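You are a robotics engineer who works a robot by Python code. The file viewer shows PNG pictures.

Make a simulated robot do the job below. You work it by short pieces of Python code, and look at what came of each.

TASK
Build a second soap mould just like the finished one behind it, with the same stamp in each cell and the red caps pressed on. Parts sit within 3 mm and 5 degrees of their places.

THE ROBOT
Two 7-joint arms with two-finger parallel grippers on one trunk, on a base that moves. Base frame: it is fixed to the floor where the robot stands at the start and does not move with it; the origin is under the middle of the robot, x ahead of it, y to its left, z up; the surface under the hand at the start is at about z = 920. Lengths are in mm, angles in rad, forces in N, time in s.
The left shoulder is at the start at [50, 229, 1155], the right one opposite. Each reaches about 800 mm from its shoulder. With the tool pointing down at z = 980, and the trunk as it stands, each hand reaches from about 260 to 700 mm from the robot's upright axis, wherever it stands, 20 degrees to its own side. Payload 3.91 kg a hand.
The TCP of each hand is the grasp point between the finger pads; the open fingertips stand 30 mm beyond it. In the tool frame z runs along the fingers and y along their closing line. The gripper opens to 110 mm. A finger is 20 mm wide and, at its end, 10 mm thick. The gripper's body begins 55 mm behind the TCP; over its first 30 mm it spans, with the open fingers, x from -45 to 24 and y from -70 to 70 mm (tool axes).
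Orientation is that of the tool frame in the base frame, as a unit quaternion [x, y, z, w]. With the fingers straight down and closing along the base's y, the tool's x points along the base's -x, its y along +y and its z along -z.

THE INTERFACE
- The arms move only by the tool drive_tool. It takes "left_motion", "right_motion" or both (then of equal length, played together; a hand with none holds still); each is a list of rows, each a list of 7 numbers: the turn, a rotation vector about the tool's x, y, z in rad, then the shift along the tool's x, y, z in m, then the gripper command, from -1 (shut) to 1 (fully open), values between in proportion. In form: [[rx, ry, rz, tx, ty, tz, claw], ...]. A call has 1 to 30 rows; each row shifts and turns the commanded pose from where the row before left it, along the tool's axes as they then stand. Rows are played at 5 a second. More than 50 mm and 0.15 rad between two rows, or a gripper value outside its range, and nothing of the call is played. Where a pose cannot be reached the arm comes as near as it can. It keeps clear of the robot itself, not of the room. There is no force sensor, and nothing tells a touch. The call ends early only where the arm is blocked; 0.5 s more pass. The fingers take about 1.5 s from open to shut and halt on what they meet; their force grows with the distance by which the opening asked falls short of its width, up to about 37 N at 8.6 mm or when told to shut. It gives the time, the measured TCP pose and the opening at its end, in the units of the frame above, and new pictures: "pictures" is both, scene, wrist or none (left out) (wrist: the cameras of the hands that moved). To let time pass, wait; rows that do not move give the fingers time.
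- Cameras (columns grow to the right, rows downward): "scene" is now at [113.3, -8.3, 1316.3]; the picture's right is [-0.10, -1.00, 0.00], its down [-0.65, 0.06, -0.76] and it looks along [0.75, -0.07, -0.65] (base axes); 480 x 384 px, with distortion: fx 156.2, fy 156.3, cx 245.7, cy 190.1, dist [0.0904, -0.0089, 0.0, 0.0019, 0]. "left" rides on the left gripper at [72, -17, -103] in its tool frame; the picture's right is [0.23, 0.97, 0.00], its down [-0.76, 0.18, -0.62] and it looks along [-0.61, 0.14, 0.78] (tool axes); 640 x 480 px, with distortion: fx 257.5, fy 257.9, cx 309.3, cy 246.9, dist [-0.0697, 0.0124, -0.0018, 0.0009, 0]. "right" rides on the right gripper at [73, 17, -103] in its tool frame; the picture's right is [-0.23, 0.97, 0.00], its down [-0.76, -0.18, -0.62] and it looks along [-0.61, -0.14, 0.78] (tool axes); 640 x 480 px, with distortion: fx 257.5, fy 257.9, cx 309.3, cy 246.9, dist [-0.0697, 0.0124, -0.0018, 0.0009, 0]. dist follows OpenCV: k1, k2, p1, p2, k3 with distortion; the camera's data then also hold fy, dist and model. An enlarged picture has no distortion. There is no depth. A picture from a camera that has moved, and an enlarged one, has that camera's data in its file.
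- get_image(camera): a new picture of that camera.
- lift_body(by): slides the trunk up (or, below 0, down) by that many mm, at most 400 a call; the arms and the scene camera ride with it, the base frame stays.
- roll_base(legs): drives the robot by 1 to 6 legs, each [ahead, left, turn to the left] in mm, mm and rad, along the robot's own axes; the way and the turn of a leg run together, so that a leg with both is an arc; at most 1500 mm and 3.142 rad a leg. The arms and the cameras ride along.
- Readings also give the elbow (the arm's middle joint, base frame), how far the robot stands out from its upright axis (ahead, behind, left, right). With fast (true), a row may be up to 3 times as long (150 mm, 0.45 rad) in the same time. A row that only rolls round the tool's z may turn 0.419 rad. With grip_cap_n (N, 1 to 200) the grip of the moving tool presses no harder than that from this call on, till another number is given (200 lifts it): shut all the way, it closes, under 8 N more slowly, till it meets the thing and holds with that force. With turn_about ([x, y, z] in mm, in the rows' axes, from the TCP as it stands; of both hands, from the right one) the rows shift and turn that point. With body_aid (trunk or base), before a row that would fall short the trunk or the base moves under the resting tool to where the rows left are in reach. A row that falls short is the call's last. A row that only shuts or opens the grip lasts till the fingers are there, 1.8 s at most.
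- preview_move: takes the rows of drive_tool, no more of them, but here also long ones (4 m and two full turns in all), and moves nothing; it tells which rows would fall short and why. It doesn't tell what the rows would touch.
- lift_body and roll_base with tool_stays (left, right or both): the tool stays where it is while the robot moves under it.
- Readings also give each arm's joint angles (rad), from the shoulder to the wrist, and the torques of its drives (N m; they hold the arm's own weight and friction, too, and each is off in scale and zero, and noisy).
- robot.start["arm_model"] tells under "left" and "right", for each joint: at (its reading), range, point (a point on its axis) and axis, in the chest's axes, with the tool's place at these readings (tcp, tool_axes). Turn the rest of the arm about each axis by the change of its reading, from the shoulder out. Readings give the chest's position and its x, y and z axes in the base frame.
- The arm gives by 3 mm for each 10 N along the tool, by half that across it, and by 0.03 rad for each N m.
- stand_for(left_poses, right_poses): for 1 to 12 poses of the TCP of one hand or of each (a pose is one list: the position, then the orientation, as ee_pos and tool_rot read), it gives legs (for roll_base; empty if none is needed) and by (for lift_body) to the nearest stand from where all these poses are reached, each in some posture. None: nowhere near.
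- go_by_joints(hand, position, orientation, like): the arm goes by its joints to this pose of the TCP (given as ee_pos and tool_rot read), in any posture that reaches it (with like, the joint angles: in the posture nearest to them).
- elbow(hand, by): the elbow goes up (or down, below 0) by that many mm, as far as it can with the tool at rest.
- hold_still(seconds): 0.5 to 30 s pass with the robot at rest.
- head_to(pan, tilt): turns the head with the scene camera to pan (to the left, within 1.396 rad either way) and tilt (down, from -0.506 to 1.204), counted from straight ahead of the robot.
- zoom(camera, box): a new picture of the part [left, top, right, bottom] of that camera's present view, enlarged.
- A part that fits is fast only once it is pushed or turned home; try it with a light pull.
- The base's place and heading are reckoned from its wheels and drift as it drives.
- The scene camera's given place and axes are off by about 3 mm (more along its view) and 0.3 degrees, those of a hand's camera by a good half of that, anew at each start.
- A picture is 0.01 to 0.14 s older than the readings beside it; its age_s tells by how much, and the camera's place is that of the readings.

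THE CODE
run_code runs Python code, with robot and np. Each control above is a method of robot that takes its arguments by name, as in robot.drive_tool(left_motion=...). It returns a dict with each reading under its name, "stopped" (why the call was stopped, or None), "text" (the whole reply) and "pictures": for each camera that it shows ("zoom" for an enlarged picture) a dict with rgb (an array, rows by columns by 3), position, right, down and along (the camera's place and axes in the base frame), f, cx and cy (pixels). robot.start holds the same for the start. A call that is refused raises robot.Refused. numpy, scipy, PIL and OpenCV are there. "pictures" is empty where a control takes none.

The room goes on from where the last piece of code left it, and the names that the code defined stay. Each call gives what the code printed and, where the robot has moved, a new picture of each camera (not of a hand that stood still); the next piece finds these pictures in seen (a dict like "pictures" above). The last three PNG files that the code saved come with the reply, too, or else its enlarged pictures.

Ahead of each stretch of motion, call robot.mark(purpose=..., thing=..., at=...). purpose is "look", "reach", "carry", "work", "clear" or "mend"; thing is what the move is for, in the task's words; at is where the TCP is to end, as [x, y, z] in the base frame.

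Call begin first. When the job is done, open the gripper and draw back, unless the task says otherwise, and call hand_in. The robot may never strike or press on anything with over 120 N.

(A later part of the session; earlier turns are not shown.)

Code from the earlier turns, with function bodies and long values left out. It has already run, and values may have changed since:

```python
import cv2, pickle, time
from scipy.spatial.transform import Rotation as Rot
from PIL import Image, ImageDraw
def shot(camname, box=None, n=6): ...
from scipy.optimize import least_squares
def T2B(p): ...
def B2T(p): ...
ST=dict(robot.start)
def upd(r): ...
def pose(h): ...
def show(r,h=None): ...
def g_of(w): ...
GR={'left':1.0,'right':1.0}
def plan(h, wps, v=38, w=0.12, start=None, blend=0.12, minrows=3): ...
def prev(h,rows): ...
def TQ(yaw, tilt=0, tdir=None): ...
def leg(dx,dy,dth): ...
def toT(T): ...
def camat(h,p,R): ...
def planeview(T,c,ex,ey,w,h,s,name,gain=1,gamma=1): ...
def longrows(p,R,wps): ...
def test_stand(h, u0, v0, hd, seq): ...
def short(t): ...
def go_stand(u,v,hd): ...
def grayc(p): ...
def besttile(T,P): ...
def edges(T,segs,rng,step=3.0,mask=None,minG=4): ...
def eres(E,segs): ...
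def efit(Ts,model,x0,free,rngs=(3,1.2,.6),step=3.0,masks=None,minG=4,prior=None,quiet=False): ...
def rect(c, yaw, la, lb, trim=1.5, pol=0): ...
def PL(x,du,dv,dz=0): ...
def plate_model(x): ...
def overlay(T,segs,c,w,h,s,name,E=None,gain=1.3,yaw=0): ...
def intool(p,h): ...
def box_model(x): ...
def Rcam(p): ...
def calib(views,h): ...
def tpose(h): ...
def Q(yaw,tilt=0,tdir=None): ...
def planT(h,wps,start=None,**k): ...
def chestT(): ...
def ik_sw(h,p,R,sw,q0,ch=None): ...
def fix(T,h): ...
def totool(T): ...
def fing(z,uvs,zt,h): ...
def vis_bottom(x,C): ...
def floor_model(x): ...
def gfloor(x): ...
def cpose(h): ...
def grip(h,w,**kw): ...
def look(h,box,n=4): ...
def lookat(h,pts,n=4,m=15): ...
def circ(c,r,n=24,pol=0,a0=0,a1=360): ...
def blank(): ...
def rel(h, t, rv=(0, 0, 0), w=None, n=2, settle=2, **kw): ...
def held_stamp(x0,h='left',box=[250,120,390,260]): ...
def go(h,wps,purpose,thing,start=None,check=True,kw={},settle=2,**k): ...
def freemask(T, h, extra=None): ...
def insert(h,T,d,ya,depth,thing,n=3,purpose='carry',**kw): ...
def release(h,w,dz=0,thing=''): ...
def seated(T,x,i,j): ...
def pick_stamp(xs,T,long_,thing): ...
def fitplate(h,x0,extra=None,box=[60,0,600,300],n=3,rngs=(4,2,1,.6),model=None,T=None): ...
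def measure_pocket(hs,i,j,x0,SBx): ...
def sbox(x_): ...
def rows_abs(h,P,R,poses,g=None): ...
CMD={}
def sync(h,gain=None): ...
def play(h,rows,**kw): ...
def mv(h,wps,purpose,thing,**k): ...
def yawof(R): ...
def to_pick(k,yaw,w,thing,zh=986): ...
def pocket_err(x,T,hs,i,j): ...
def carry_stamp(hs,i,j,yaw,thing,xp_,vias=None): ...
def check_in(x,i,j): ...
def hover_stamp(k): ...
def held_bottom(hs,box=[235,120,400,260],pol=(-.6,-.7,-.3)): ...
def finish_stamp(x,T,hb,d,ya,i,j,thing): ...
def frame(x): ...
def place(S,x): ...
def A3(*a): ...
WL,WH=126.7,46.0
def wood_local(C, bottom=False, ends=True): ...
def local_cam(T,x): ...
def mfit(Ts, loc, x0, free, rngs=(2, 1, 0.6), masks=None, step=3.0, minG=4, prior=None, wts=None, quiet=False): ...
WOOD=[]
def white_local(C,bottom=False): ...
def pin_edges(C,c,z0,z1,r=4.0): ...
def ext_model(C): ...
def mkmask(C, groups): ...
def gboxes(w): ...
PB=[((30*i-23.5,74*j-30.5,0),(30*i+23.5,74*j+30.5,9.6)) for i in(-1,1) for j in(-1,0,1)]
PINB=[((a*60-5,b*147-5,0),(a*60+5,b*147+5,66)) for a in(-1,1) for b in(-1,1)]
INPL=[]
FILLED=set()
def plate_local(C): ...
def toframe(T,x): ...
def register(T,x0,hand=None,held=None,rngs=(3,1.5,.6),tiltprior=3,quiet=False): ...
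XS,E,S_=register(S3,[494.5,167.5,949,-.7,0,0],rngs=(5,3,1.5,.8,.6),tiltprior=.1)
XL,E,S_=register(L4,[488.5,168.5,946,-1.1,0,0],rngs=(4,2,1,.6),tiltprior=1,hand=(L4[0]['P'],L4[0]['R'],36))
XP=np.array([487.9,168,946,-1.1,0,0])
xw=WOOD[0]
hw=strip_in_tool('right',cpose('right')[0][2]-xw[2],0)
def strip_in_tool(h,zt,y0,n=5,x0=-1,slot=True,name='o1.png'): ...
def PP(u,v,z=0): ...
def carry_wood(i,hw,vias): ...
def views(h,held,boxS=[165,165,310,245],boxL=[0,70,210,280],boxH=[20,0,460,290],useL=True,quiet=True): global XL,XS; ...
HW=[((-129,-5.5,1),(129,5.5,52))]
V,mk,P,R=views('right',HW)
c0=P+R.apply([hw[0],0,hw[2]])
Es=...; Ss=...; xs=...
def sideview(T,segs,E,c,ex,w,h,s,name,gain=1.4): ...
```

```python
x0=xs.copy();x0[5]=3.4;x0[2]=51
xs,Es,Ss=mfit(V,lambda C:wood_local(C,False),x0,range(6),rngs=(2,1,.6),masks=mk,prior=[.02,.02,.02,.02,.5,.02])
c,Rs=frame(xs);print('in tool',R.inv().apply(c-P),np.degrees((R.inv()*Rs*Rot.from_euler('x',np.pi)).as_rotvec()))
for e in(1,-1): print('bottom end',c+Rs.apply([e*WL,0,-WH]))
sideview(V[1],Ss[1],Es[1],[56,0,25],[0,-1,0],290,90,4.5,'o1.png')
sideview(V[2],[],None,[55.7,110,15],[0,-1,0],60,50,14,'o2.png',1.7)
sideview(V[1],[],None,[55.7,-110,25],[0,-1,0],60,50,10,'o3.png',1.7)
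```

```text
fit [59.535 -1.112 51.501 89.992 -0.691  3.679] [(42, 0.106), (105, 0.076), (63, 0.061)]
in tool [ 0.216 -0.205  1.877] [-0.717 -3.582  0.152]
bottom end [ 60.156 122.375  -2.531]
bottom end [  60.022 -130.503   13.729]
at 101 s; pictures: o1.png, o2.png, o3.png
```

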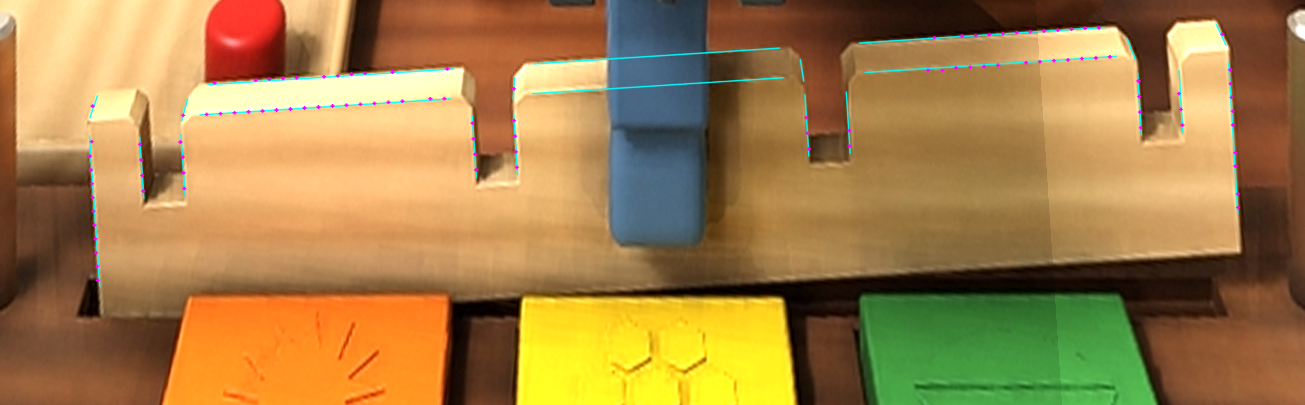

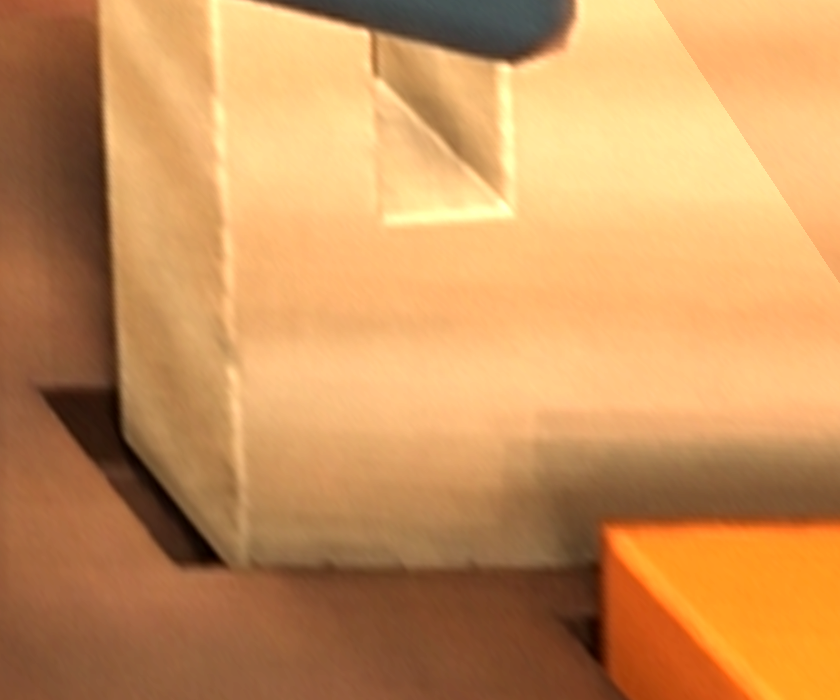

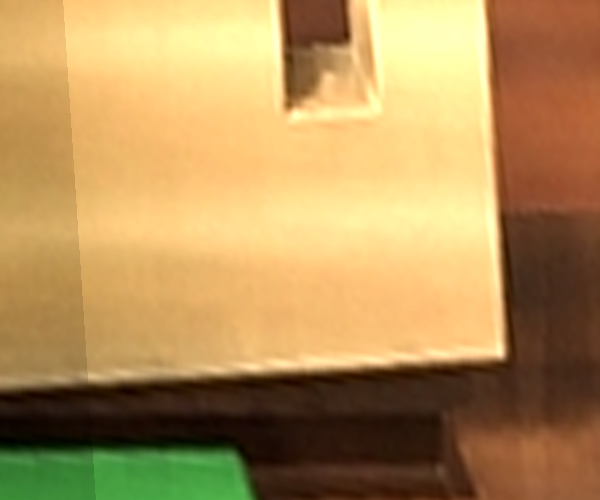

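```python
def carry_part(h,P,R,xs,targets,purpose,thing,settle=2,**kw):
    # targets: poses (origin, Rot) of the held part, plate frame
    c,Rs=frame(xs);poses=[]
    for c1,R1_ in targets:
        dR=R1_*Rs.inv();poses.append((c1+dR.apply(P-c),dR*R))
    rows=rows_abs(h,P,R,poses)+[[0,0,0,0,0,0,GR[h]]]*settle
    robot.mark(purpose=purpose,thing=thing,at=T2B(PP(*poses[-1][0])).tolist())
    return play(h,rows,**kw)
def wpose(u,vL,zL,pitch,roll=0,yaw=90):
    Rs=frame([0,0,0,yaw,roll,pitch])[1];return (A3(u,vL,zL)-Rs.apply([WL,0,-WH]),Rs)
WH=45.7
def meas_wood(xs,held=HW,name='o1.png'):
    V,mk,P,R=views('right',held)
    xs,Es,Ss=mfit(V,lambda C:wood_local(C,False),xs,range(6),rngs=(2.5,1.2,.6),masks=mk,prior=[.02,.02,.02,.02,.5,.02])
    c,Rs=frame(xs);print('in tool',R.inv().apply(c-P),np.degrees((R.inv()*Rs*Rot.from_euler('x',np.pi)).as_rotvec()))
    print('bottom left',c+Rs.apply([WL,0,-WH]),'right',c+Rs.apply([-WL,0,-WH]))
    sideview(V[1],Ss[1],Es[1],[xs[0]-4,0,25],[0,-1,0],290,80,4,name);return xs,P,R,V
def pose2x(p):
    c,R_=p;a=R_.apply([1,0,0]);yw=np.arctan2(a[1],a[0]);rv=np.degrees((Rot.from_euler('z',-yw)*R_).as_rotvec());return np.r_[c,np.degrees(yw),rv[0],rv[1]]
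tg=[wpose(60.1,126.3,-2.6,3.4,-.6),wpose(60.1,126.7,-2.8,2.2,-.5),wpose(60.1,126.7,-3,1.1,-.4)]
carry_part('right',P,R,xs,tg,'carry','wooden long strip')
xs,P,R,V=meas_wood(pose2x(tg[-1]))
```

```text
reg hand [486.343 171.383 946.317  -1.042   0.076  -0.263] 248 head [489.813 167.681 950.472  -0.651] 599 left [487.876 167.864 945.627  -1.044] 312
fit [60.277  1.065 45.792 90.006 -0.331  0.988] [(43, 0.133), (98, 0.07), (64, 0.062)]
in tool [ 0.26  -0.149  1.871] [-0.888 -3.576  0.102]
bottom left [ 60.535 126.957  -2.086] right [  60.548 -126.405    2.285]
at 102 s; pictures: scene, right, o1.png
```

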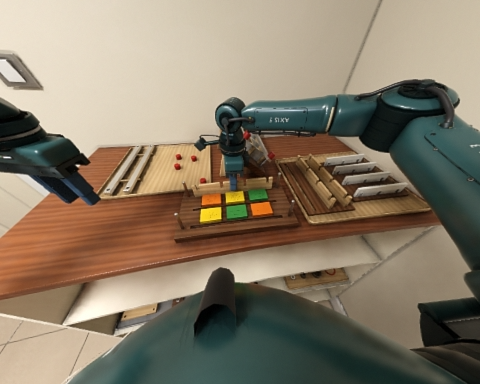

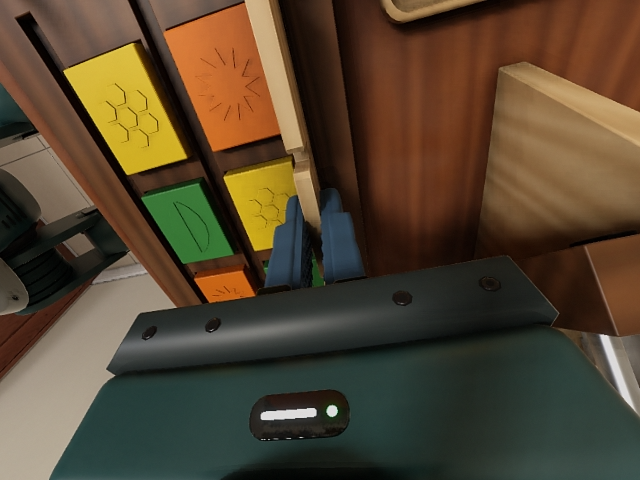

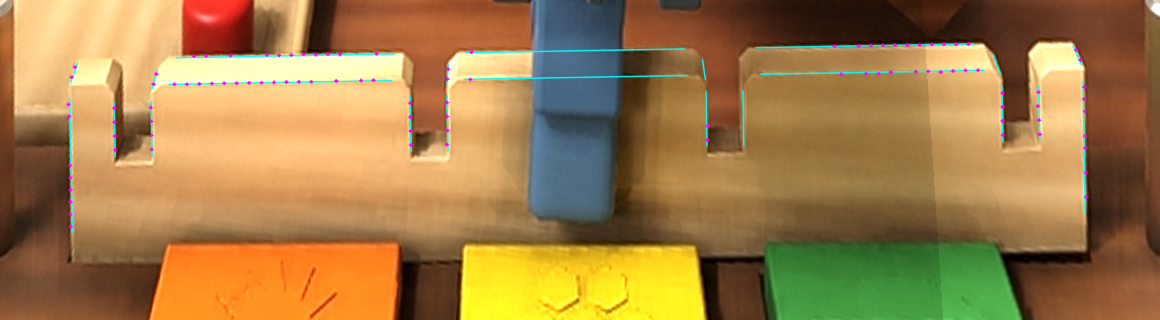

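```python
tg=[wpose(60.1,126.8,-2.6,.6,-.3),wpose(60.05,126.8,-4,.1,-.2),wpose(60.05,126.8,-6.5,0,-.2)]
carry_part('right',P,R,xs,tg,'carry','wooden long strip')
x0=pose2x(tg[-1]);x0[2]+=.7
xs,P,R,V=meas_wood(x0)
```

```text
reg hand [487.095 170.744 945.26   -0.947   0.07   -0.323] 246 head [489.833 167.648 950.446  -0.654] 591 left [487.853 167.863 945.586  -1.047] 301
fit [60.483  0.741 40.138 89.974 -0.233  0.204] [(41, 0.123), (94, 0.079), (66, 0.067)]
in tool [ 0.332 -0.147  1.825] [-0.691 -3.613  0.107]
bottom left [ 60.729 127.277  -6.012] right [  60.61  -126.121   -5.11 ]
at 103 s; pictures: scene, right, o1.png
```

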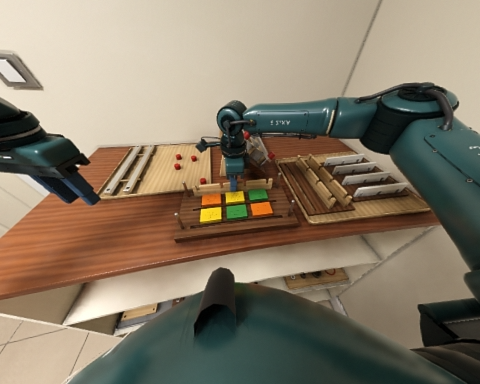

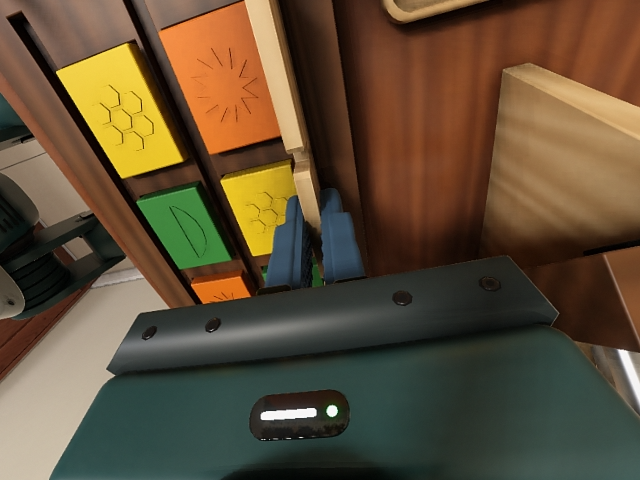

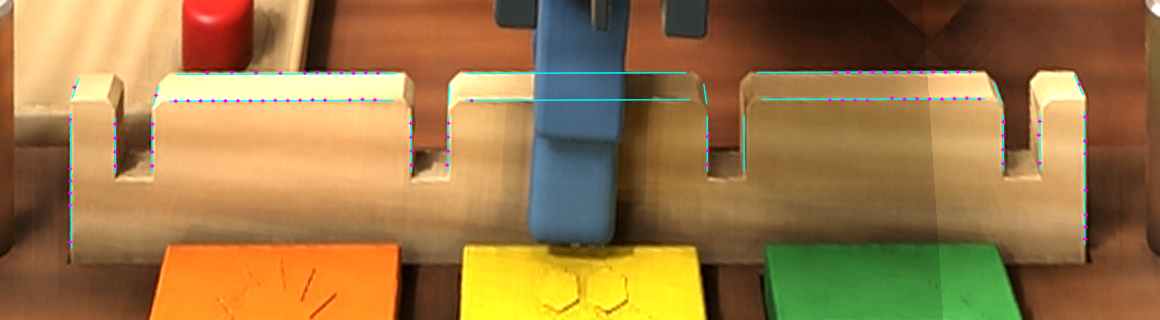

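```python
release('right',24,0,'wooden long strip');FILLED.add(1);INPL.append(((55,-128,0),(65,128,41)))
def to_wood(k):
    xw=WOOD[k];P,R=CMD['right']
    mv('right',[(P+[0,0,40],Q(yawof(R)),None),([(P[0]*.8+560*.2),120,1058],Q(-78),26),([545,10,1058],Q(-40),26),([566,xw[1]+12,1035],Q(-3),26),([xw[0],xw[1],1005],Q(.39),26),([xw[0],xw[1],xw[2]+4],Q(.39),26)],'reach','wooden long strip',w=.135)
    return strip_in_tool('right',cpose('right')[0][2]-xw[2],0,x0=0)
hw=to_wood(1)
```

```text
released 24.4
t 107.6 rows 18 err [ 1.417 -0.647  1.254] w 25.9 elbow [ 308. -264. 1172.] q [ 1.67  0.92 -1.67  1.51 -1.51  1.55 -2.57] chest z 1154.4
   sync diff [ 1.303 -1.056  1.328] [0.096 0.071 0.052]
fit [0.    2.328 5.402 0.088 0.    0.   ] n 29 med|r| 0.016 inl 1.00
fit [0.946 2.328 5.402 0.088 0.    0.   ] n 5 med|r| 0.013 inl 1.00
at 108 s; pictures: scene, right, o1.png
```

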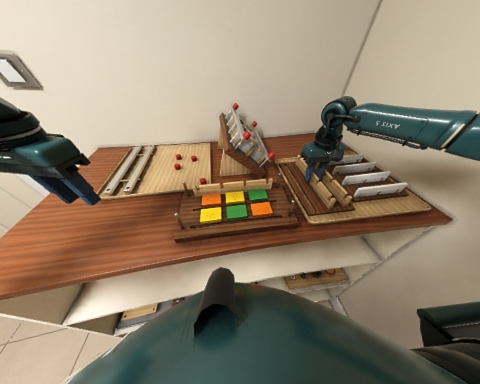

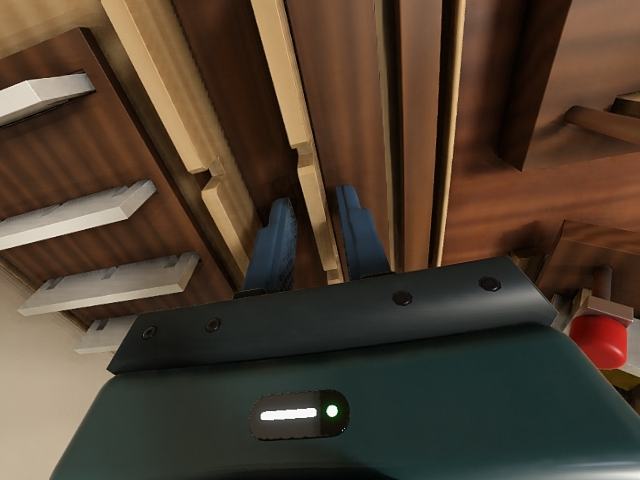

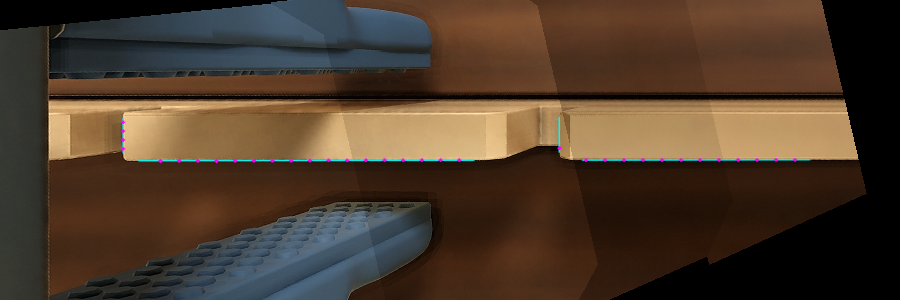

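```python
def pick_strip(hw,thing,dz=1.0):
    g=GR['right'];robot.mark(purpose='reach',thing=thing,at=T2B(CMD['right'][0]).tolist())
    rows=[[0,0,np.radians(hw[3]),hw[0]/1000,(hw[1]+.1)/1000,dz/1000,g_of(20)],[0,0,0,0,0,0,-1.0]]
    play('right',[[float(v) for v in r_] for r_ in rows]);print('w',ST['right_width'])
def ease_and_carry(h,wps,thing,lift=(2,4,7),**k):
    P,R=CMD[h];g=GR[h];rows=[[0,0,0,0,0,-d_/1000,g] for d_ in lift]
    st=(P+R.apply([0,0,-sum(lift)]),R);rows+=planT(h,wps,start=st,**k)
    t=prev(h,rows)
    if not t.startswith('every'): raise RuntimeError(t)
    robot.mark(purpose='carry',thing=thing,at=T2B(wps[-1][0]).tolist())
    play(h,rows+[[0,0,0,0,0,0,g]]*2);print('t',ST['time_s'],'rows',len(rows),'w',ST[h+'_width'],'elbow',B2T(ST[h+'_elbow']).round(),'q',np.round(ST[h+'_joint angles'],2));sync(h)
def carry_wood(i,zt,vias):
    P,R=CMD['right'];y1=XP[3]-90;tg=PP(60*i,0,46+11+zt)+[0,.5,0]
    ease_and_carry('right',[(P+[0,0,50],R,None)]+vias+[(tg+[0,0,35],Q(y1),None),(tg,Q(y1),None)],'wooden long strip',v=36,w=.125)
pick_strip(hw,'wooden long strip',1.4)
if 5<ST['right_width']<9:
    carry_wood(0,4,[([550,-100,1082],Q(-12),None),([515,0,1084],Q(-55),None),([492,130,1078],Q(-88),None)])
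    xs,P,R,V=meas_wood([0,0,57,90,0,0])
```

```text
w 7.6
t 113.0 rows 21 w 7.5 elbow [ 395. -114. 1227.] q [ 1.82  0.34 -1.74  1.69 -1.35  1.46 -0.23]
   sync diff [ 0.555  1.777 -0.574] [-0.101  0.045 -0.074]
reg hand [486.534 168.022 945.189  -0.976  -0.037  -0.624] 191 head [489.821 167.67  950.519  -0.653] 498 left [487.915 167.945 945.576  -1.043] 246
fit [ 2.207  0.176 57.365 89.759  1.817  0.252] [(43, 0.111), (97, 0.204), (62, 0.098)]
in tool [-2.529 -0.342  3.782] [ 1.181 -0.169  0.069]
bottom left [  1.283 126.679  11.132] right [   0.233 -126.716   12.244]
at 113 s; pictures: scene, right, o1.png
```

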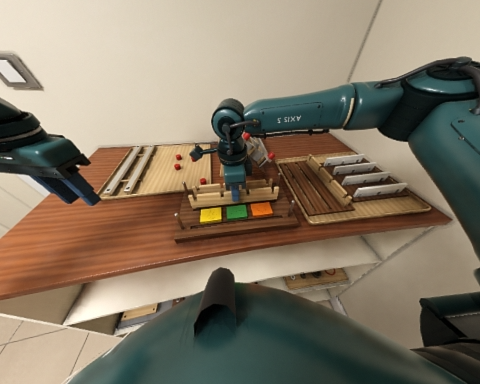

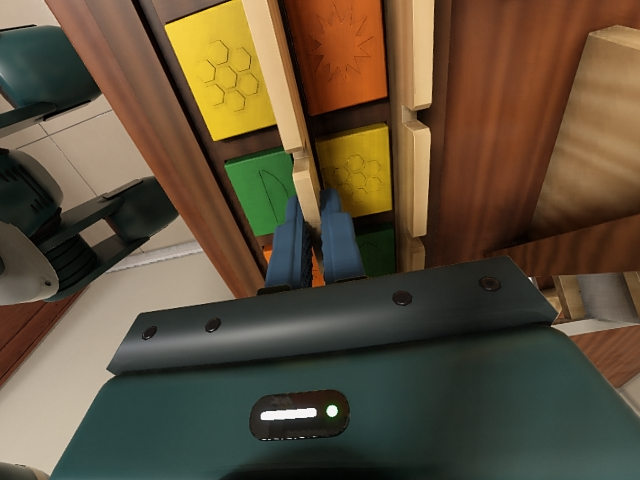

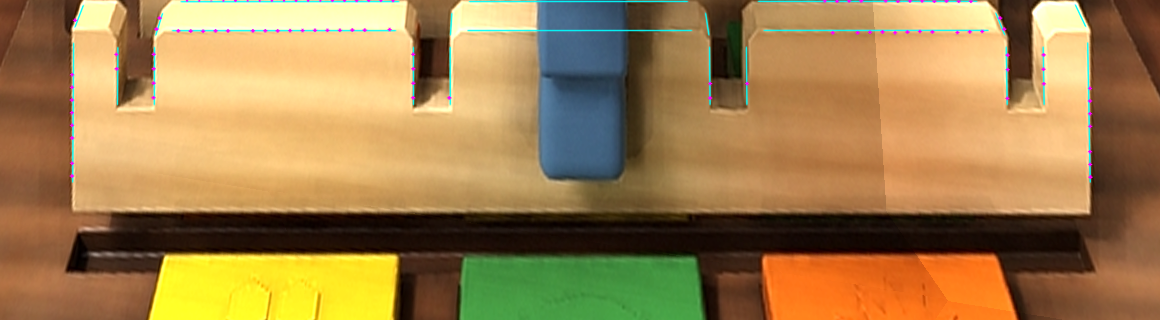

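```python
def rob(r,f): return np.sign(r)*f*np.sqrt(np.log1p((r/f)**2))
def mfit(Ts,loc,x0,free,rngs=(2,1,.6),masks=None,step=3.0,minG=4,prior=None,wts=None,quiet=False,locs=None):
    x=np.array(x0,float);free=list(free);Ls=[(locs[k] if locs else loc)(local_cam(T,x)) for k,T in enumerate(Ts)]
    for rng in rngs:
        Es=[edges(T,place(L,x),rng,step,masks[k] if masks else None,minG) for k,(T,L) in enumerate(zip(Ts,Ls))];fs=max(rng/5,.12)
        def f(y):
            z=x.copy();z[free]=y
            return np.concatenate([rob(eres(E,place(L,z)),fs)*(wts[k] if wts else 1) for k,(E,L) in enumerate(zip(Es,Ls)) if E]+[(y-np.array(x0,float)[free])*(.02 if prior is None else np.array(prior))])
        s_=least_squares(f,x[free]);x[free]=s_.x
    if not quiet: print('fit',x,[(len(E),round(float(np.median(abs(eres(E,place(L,x))))),3)) for E,L in zip(Es,Ls) if E])
    return x,Es,[place(L,x) for L in Ls]
def wood_hand(C,bottom=True):
    sd=1 if C[1]>0 else -1
    S=[(A3(a,-4*sd,0),A3(b,-4*sd,0),A3(0,-sd,0),-1) for a,b in((-28,28),(46,95))]
    if bottom: S.append((A3(10,4*sd,-WH),A3(95,4*sd,-WH),A3(0,sd,0),-1))
    return S
def wood_far(C,bottom=True):
    S=wood_local(C,False);sd=1 if C[1]>0 else -1
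    if bottom: S.append((A3(-WL+4,4*sd,-WH),A3(WL-4,4*sd,-WH),A3(0,0,-1),-1))
    return S
def fit_wood(V,mk,P,R,xs,bottom=True):
    x0=np.array(xs,float);n=R.apply([0,1,0]);x0[4]=np.degrees(-np.arcsin(n[2]))
    mk=list(mk);zmask=lambda m:(lambda Q_:Q_[2]>.3 and m(Q_))
    xs,Es,Ss=mfit(V,None,x0,range(6),rngs=(2.5,1.2,.6),masks=[zmask(m) for m in mk],prior=[.02,.02,.02,.02,1.5,.02],locs=[lambda C:wood_hand(C,bottom)]+[lambda C:wood_far(C,bottom)]*2,wts=[2,.7,1])
    c,Rs=frame(xs);print('roll by tool %.2f'%x0[4],'in tool',R.inv().apply(c-P),np.degrees((R.inv()*Rs*Rot.from_euler('x',np.pi)).as_rotvec()))
    print('bottom left',c+Rs.apply([WL,0,-WH]),'right',c+Rs.apply([-WL,0,-WH]))
    sideview(V[1],Ss[1],Es[1],[xs[0]-4,0,28],[0,-1,0],290,80,4,'o1.png');overlay(V[0],Ss[0],[xs[0],45,0],120,40,9,'o2.png',Es[0],gain=1.6);return xs
def register(T,x0,hand=None,held=None,rngs=(3,1.5,.6),tiltprior=3,quiet=False):
    c,R=frame(x0);groups=[(c,R,PB+INPL)]
    if hand is not None: groups.append((hand[0],hand[1],gboxes(hand[2])+(held or [])))
    x,Es,Ss=mfit([T],plate_local,x0,range(6),rngs=rngs,masks=[mkmask(T[0]['position'],groups)],prior=[.05,.1,.1,.05,tiltprior,tiltprior],quiet=quiet,step=2.5)
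    return x,Es[0],Ss[0]
def meas_wood(xs,held=HW,bottom=True):
    V,mk,P,R=views('right',held);return fit_wood(V,mk,P,R,xs,bottom),P,R,V
xs,P,R,V=meas_wood(xs)
```

```text
reg hand [486.88  168.004 945.152  -0.955  -0.001  -0.106] 188 head [489.822 167.667 950.539  -0.654] 486 left [487.917 167.936 945.553  -1.048] 244
fit [ 1.608 -0.008 58.223 89.76   0.069  0.181] [(47, 0.03), (172, 0.095), (104, 0.098)]
roll by tool 0.12 in tool [-2.761 -0.079  2.98 ] [-0.05  -0.065  0.046]
bottom left [  2.083 126.546  12.123] right [   1.022 -126.85    12.922]
at 113 s; pictures: o1.png, o2.png
```

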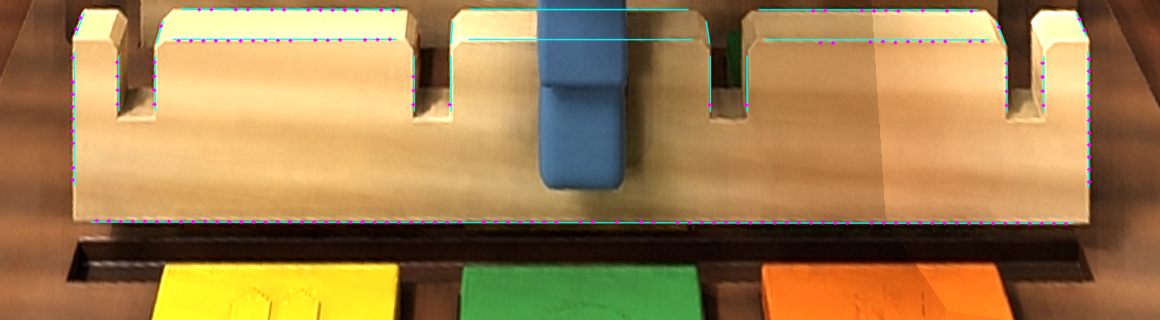

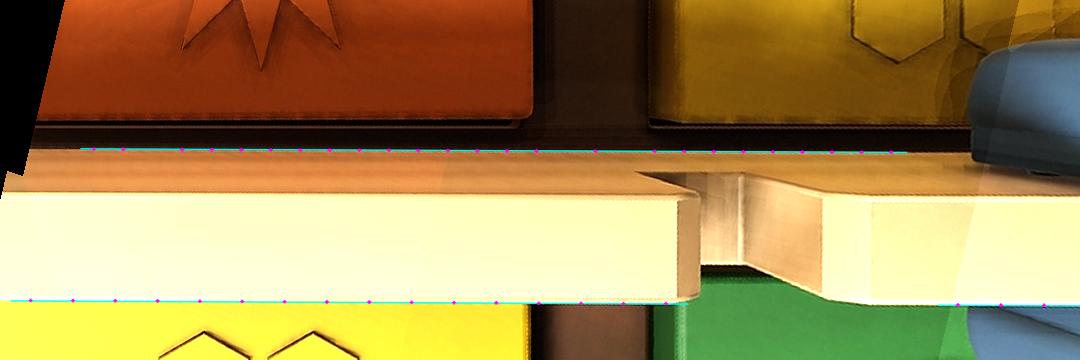

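```python
tg=[wpose(.4,126,8,.7),wpose(0,125.7,3.8,1.2),wpose(0,125.7,1.5,1.3)]
carry_part('right',P,R,xs,tg,'carry','wooden long strip')
xs,P,R,V=meas_wood(pose2x(tg[-1]))
```

```text
reg hand [486.53  168.008 944.649  -1.073   0.055  -0.109] 167 head [489.827 167.699 950.536  -0.652] 478 left [487.896 167.979 945.572  -1.058] 233
fit [-0.404  0.455 50.229 90.075 -0.018  1.105] [(50, 0.01), (101, 0.167), (80, 0.09)]
roll by tool 0.01 in tool [-1.945 -0.083  3.099] [-0.031 -0.206  0.027]
bottom left [ -0.554 126.25    2.093] right [  -0.223 -127.103    6.982]
at 114 s; pictures: scene, right, o1.png, o2.png
```

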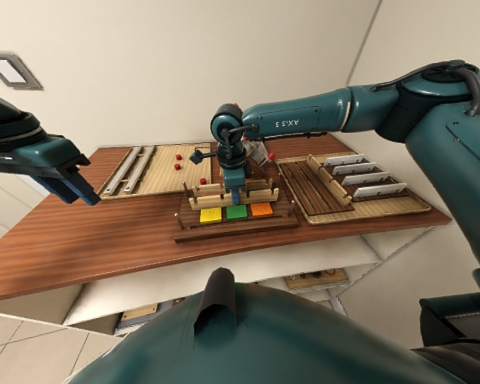

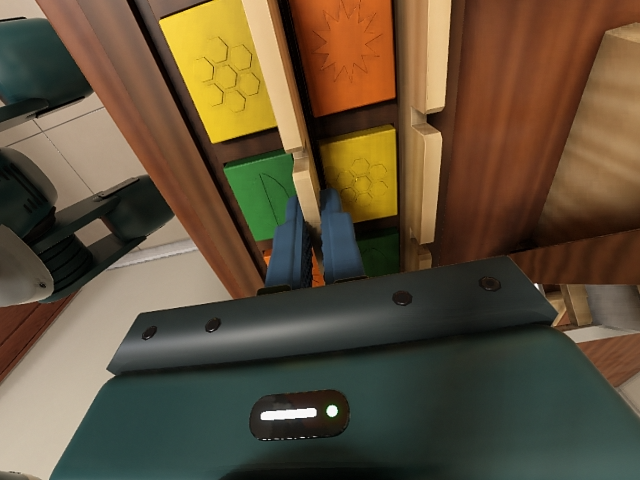

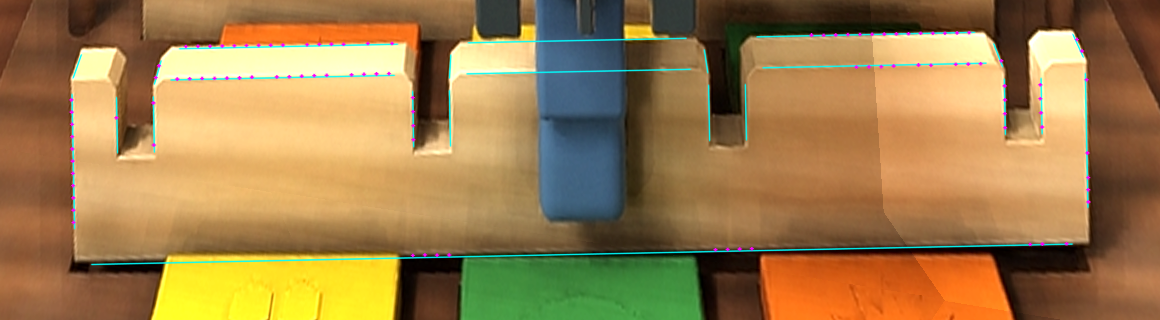

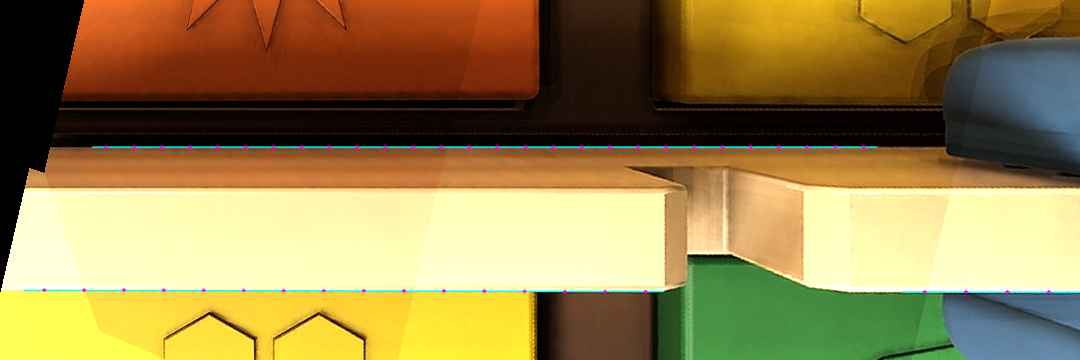

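```python
tg=[wpose(0,126.3,1.2,1.15),wpose(0,126.5,-2.6,1.15)]
carry_part('right',P,R,xs,tg,'carry','wooden long strip')
xs,P,R,V=meas_wood(pose2x(tg[-1]))
```

```text
reg hand [487.225 168.003 945.4    -1.055   0.02   -0.111] 165 head [489.788 167.637 950.568  -0.652] 481 left [487.845 167.889 945.66   -1.062] 248
fit [ 0.738 -0.294 46.036 90.065  0.002  1.079] [(23, 0.016), (102, 0.174), (72, 0.072)]
roll by tool -0.03 in tool [ 0.823 -0.071  3.043] [ 0.034 -0.169  0.042]
bottom left [  0.593 125.523  -2.042] right [   0.881 -127.832    2.729]
at 115 s; pictures: scene, right, o1.png, o2.png
```

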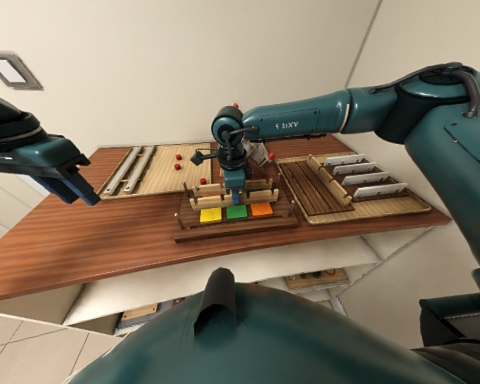

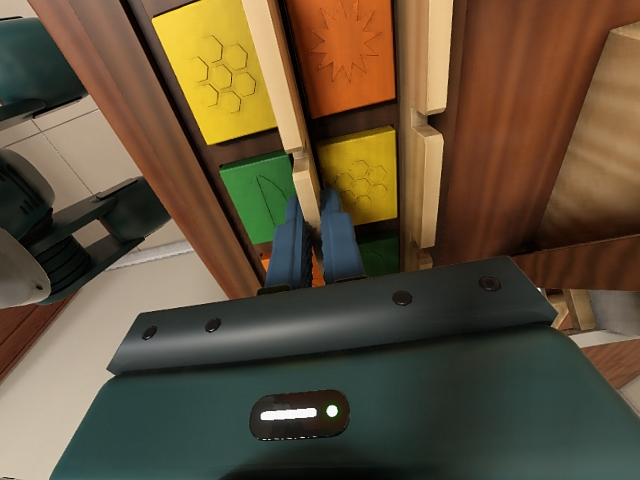

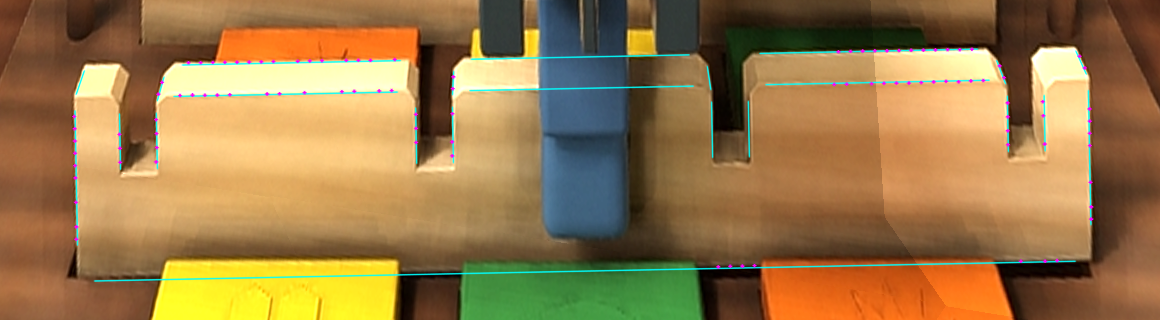

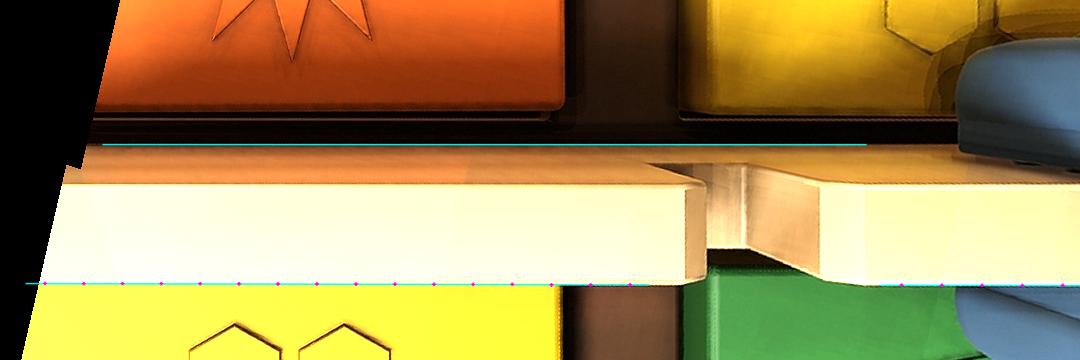

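```python
tg=[wpose(.15,127.2,-2.2,1.0),wpose(.1,127.3,-3,.4),wpose(.1,127.2,-4.5,0),wpose(.1,127.1,-6.6,0)]
carry_part('right',P,R,xs,tg,'carry','wooden long strip')
x0=pose2x(tg[-1]);x0[2]+=.7
xs,P,R,V=meas_wood(x0,bottom=False)
```

```text
reg hand [487.016 168.005 946.026  -1.13    0.002  -0.128] 162 head [489.819 167.667 950.627  -0.658] 474 left [487.766 167.914 945.682  -1.06 ] 229
fit [-0.219  0.8   39.834 90.037 -0.181  0.167] [(21, 0.02), (82, 0.13), (65, 0.058)]
roll by tool -0.26 in tool [-1.579 -0.078  3.075] [ 0.074 -0.124  0.056]
bottom left [ -0.156 127.367  -6.234] right [   0.007 -126.032   -5.497]
at 116 s; pictures: scene, right, o1.png, o2.png
```

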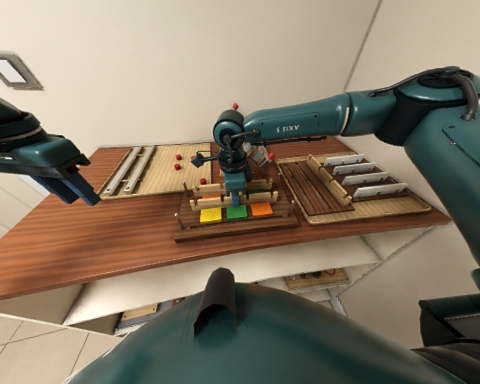

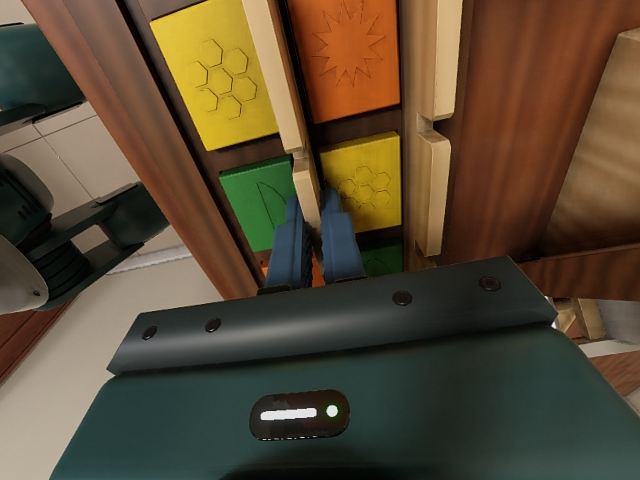

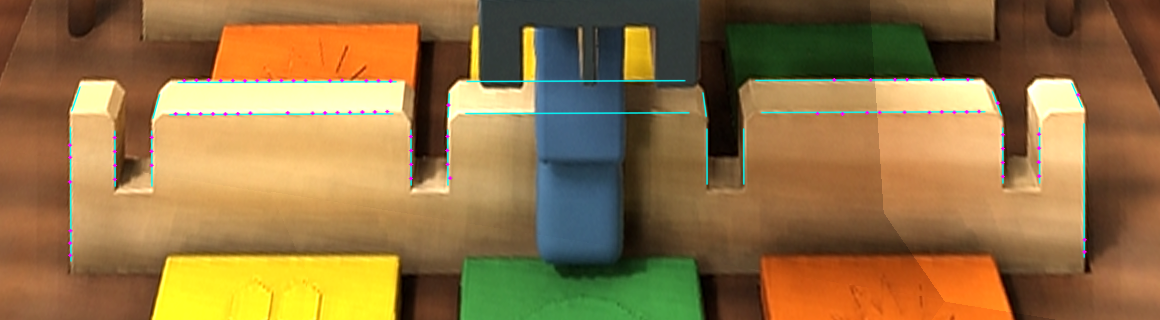

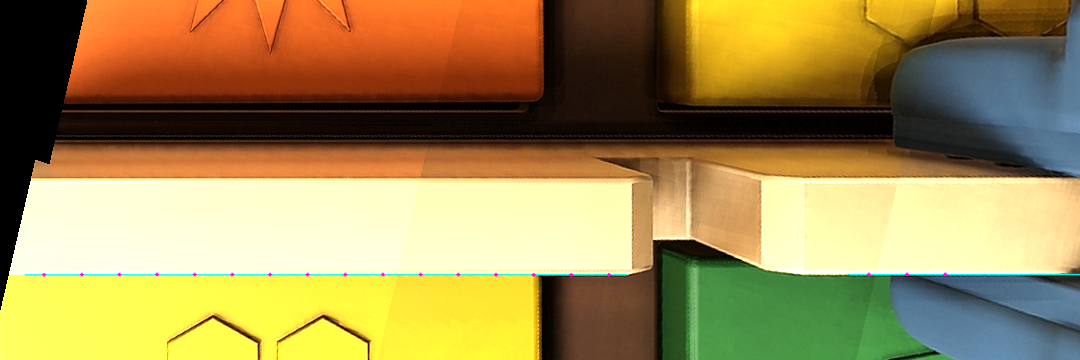

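```python
release('right',24,0,'wooden long strip');FILLED.add(0);INPL.append(((-5,-128,0),(5,128,41)))
WOOD[2][:2]+=[-.5,1.5]
hw=to_wood(2)
```

```text
released 24.4
t 120.8 rows 18 err [-0.117  0.308 -1.448] w 25.8 elbow [ 292. -276. 1170.] q [ 1.66  0.99 -1.68  1.47 -1.52  1.54 -2.68] chest z 1157.3
   sync diff [-0.171 -0.218 -1.049] [ 0.004 -0.157  0.135]
fit [0.    0.535 3.351 0.091 0.    0.   ] n 28 med|r| 0.010 inl 1.00
fit [-0.228  0.535  3.351  0.091  0.     0.   ] n 6 med|r| 0.028 inl 0.67
at 121 s; pictures: scene, right, o1.png
```

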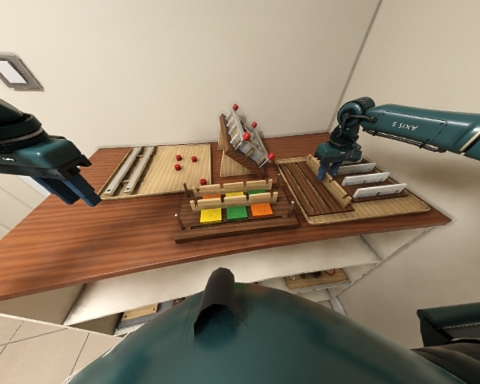

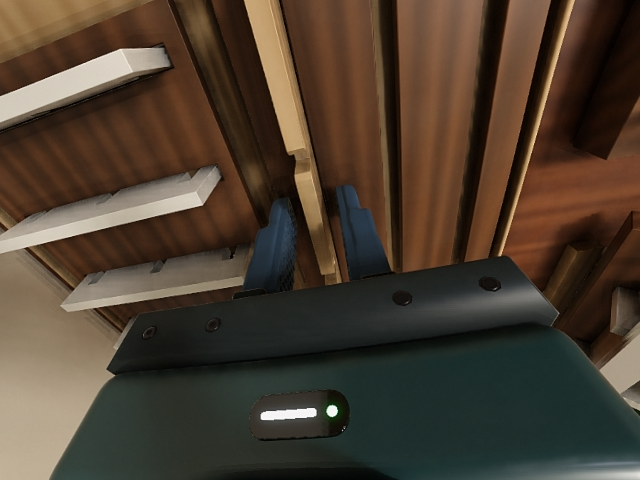

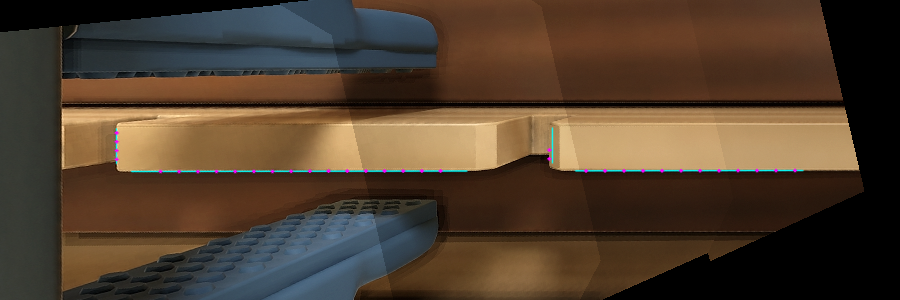

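```python
pick_strip(hw,'wooden long strip',.3)
if 5<ST['right_width']<9:
    P,R=CMD['right'];y1=XP[3]-90;tg=PP(-60,0,46+9+3.2)+[-.7,0,0]
    ease_and_carry('right',[(P+[0,0,50],R,None),([545,-140,1084],Q(-12),None),([490,-10,1088],Q(-55),None),([434,140,1088],Q(-89),None),([tg[0],tg[1],1078],Q(y1),None),(tg+[0,0,30],Q(y1),None),(tg,Q(y1),None)],'wooden long strip',v=36,w=.125)
    xs,P,R,V=meas_wood([-60,0,55,90,0,0])
```

```text
w 7.4
t 126.4 rows 22 w 7.3 elbow [ 388. -125. 1242.] q [ 1.89  0.37 -1.78  1.94 -1.33  1.39 -0.05]
   sync diff [-0.755 -1.15  -1.929] [-0.083 -0.246  0.166]
reg hand [489.524 167.981 958.497  -2.077   0.018   0.022] 47 head [489.584 167.531 950.675  -0.662] 293 left [487.666 168.059 945.755  -1.112] 157
fit [-60.785  -2.428  54.525  89.94   -0.568   0.154] [(16, 0.443), (142, 0.041), (65, 0.102)]
roll by tool -0.27 in tool [ -0.198   2.46  -11.491] [-0.297 -0.05   1.219]
bottom left [-60.198 124.148   8.486] right [ -60.467 -129.251    9.168]
at 126 s; pictures: scene, right, o1.png, o2.png
```

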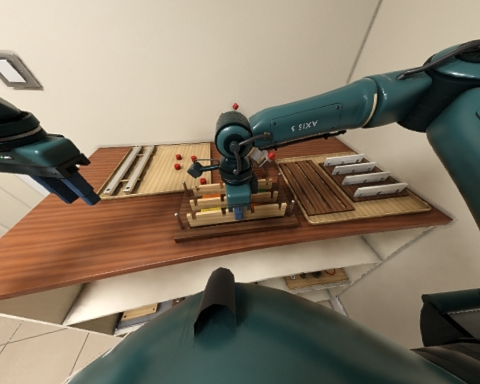

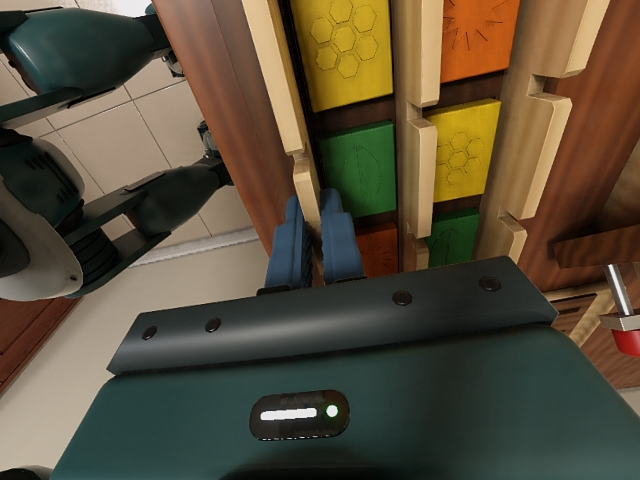

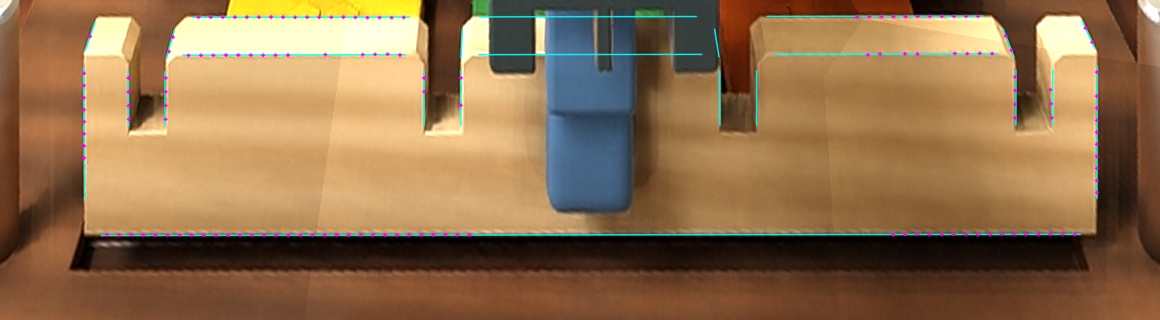

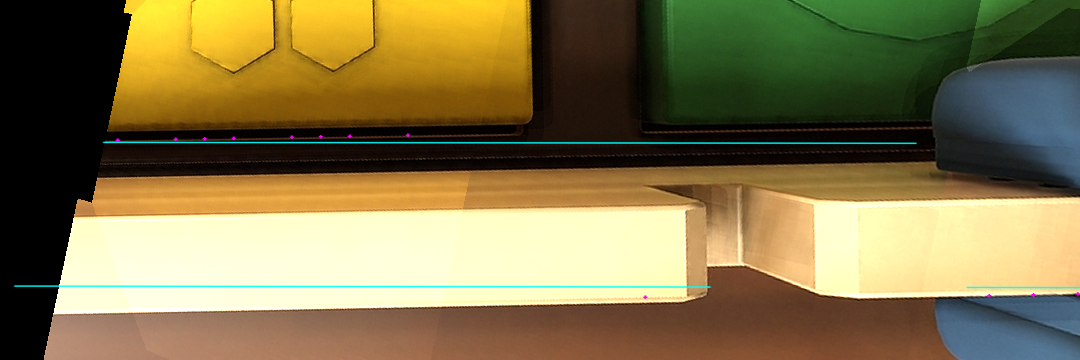

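```python
def register(T,x0,hand=None,held=None,rngs=(3,1.5,.6),tiltprior=3,quiet=False,prior=None,minG=4):
    c,R=frame(x0);groups=[(c,R,PB+INPL)]
    if hand is not None: groups.append((hand[0],hand[1],gboxes(hand[2])+(held or [])))
    x,Es,Ss=mfit([T],plate_local,x0,range(6),rngs=rngs,masks=[mkmask(T[0]['position'],groups)],prior=prior or [.05,.1,.1,.05,tiltprior,tiltprior],quiet=quiet,step=2.5,minG=minG)
    return x,Es[0],Ss[0]
XH=np.array([486.9,169.5,945.4,-1.05,0,-.1])
def views(h,held,boxS=[165,165,310,255],boxL=[0,70,210,280],boxH=[20,0,560,290],useL=True,quiet=True):
    global XS,XL,EH
    H=look(h,boxH,4);w=ST[h+'_width'];hand=(H[0]['P'],H[0]['R'],w)
    xh,EH,_=register(H,XH,hand=hand,held=held,rngs=(2.5,1.2,.6),quiet=quiet,prior=[.1,.3,1.5,.3,4,4],minG=2.5);nh=len(EH)
    Hp=toframe(H,xh);P,R=Hp[0]['P'],Hp[0]['R'];out=[Hp]
    def hand_in(X):
        c,Rx=frame(X);return (Rx.apply(P)+c,Rx*R,w)
    S=toT(shot('scene',boxS,6));XS,E,_=register(S,XS,hand=hand_in(XS),held=held,rngs=(3,1.5,.8,.6),tiltprior=10,quiet=quiet);out.append(toframe(S,XS));ns=len(E);nl=0
    if useL:
        L=look('left',boxL,5);XL,E,_=register(L,XL,hand=hand_in(XL),held=held,rngs=(3,1.5,.6),tiltprior=10,quiet=quiet);out.append(toframe(L,XL));nl=len(E)
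    print('reg hand',xh,nh,'head',XS[:4],ns,'left',XL[:4],nl)
    mk=[mkmask(T[0]['position'],[(np.zeros(3),Rot.identity(),PB+PINB+INPL),(P,R,gboxes(w))]) for T in out]
    return out,mk,P,R
HW=[((-129,-4.3,2),(129,4.3,50))]
xs,P,R,V=meas_wood([-60.8,-2.4,54.5,90,0,.15])
overlay(V[0],plate_local(V[0][0]['position']),[-65,40,0],160,70,7,'o3.png',None,gain=2)
```

```text
reg hand [487.122 169.5   945.387  -1.107  -0.003  -0.103] 32 head [489.625 167.547 950.664  -0.673] 390 left [487.65  168.099 945.824  -1.102] 159
fit [-60.531  -2.575  54.354  90.12   -0.055   0.038] [(50, 0.014), (136, 0.077), (58, 0.246)]
roll by tool -0.14 in tool [0.147 0.142 1.911] [0.089 0.054 0.069]
bottom left [-60.752 124.095   8.571] right [ -60.222 -129.305    8.736]
at 126 s; pictures: o1.png, o2.png, o3.png
```

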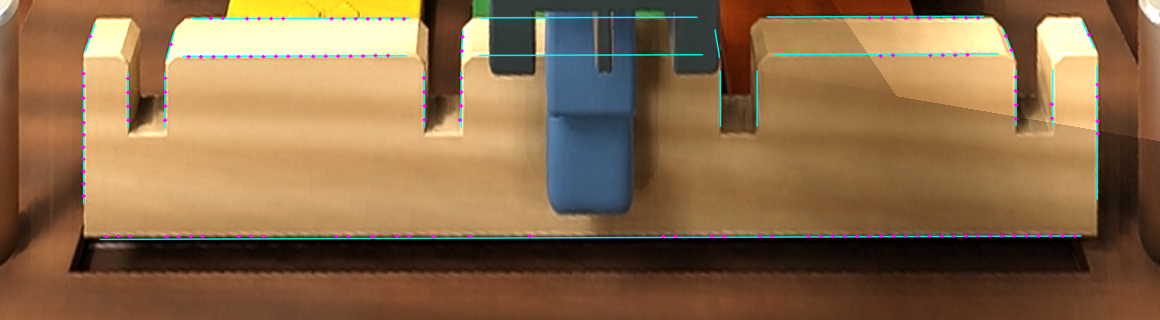

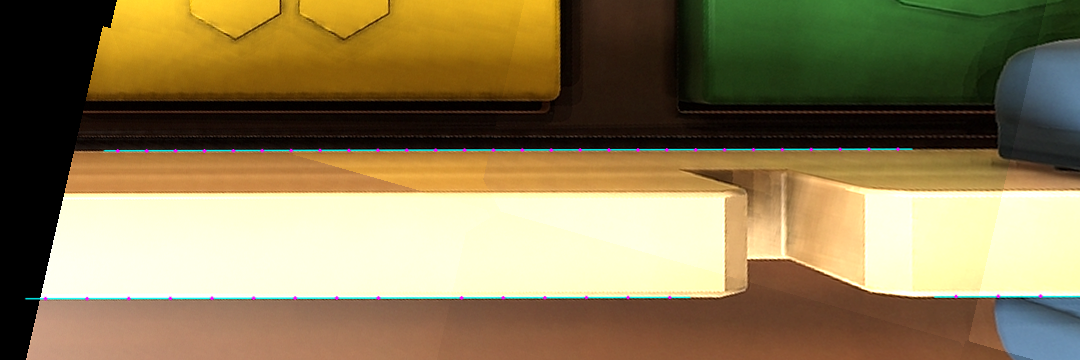

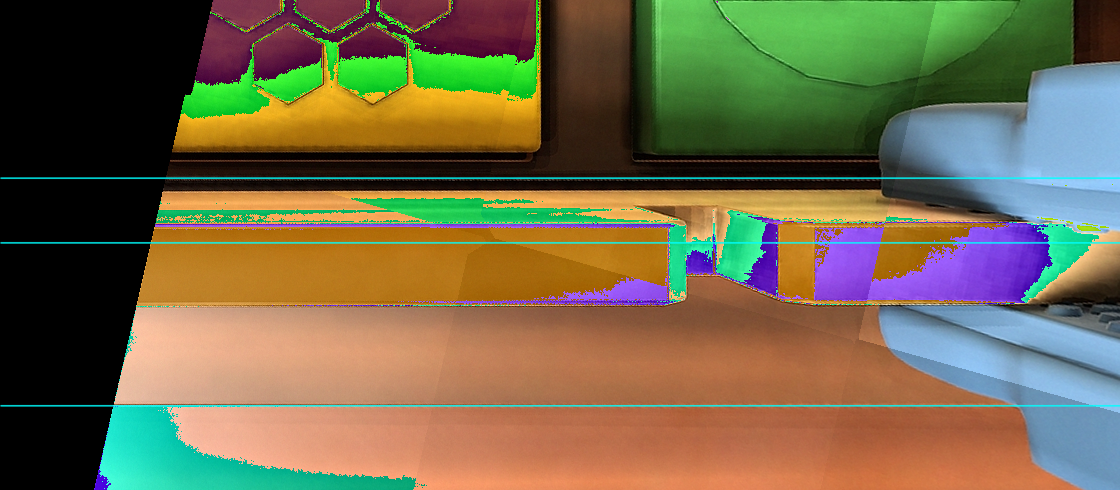

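```python
tg=[wpose(-60.1,125.7,5,.8),wpose(-60.1,126,1.2,1.2)]
carry_part('right',P,R,xs,tg,'carry','wooden long strip')
xs,P,R,V=meas_wood(pose2x(tg[-1]))
```

```text
reg hand [487.391 169.499 945.399  -1.029   0.     -0.1  ] 28 head [489.754 167.675 950.667  -0.666] 378 left [487.685 168.167 945.719  -1.109] 178
fit [-59.659   0.884  50.248  89.557  -0.105   0.932] [(48, 0.024), (142, 0.088), (70, 0.147)]
roll by tool -0.10 in tool [-0.026  0.016  2.652] [-0.004  0.051  0.075]
bottom left [-58.6   126.82    2.493] right [ -60.562 -126.539    6.615]
at 127 s; pictures: scene, right, o1.png, o2.png
```

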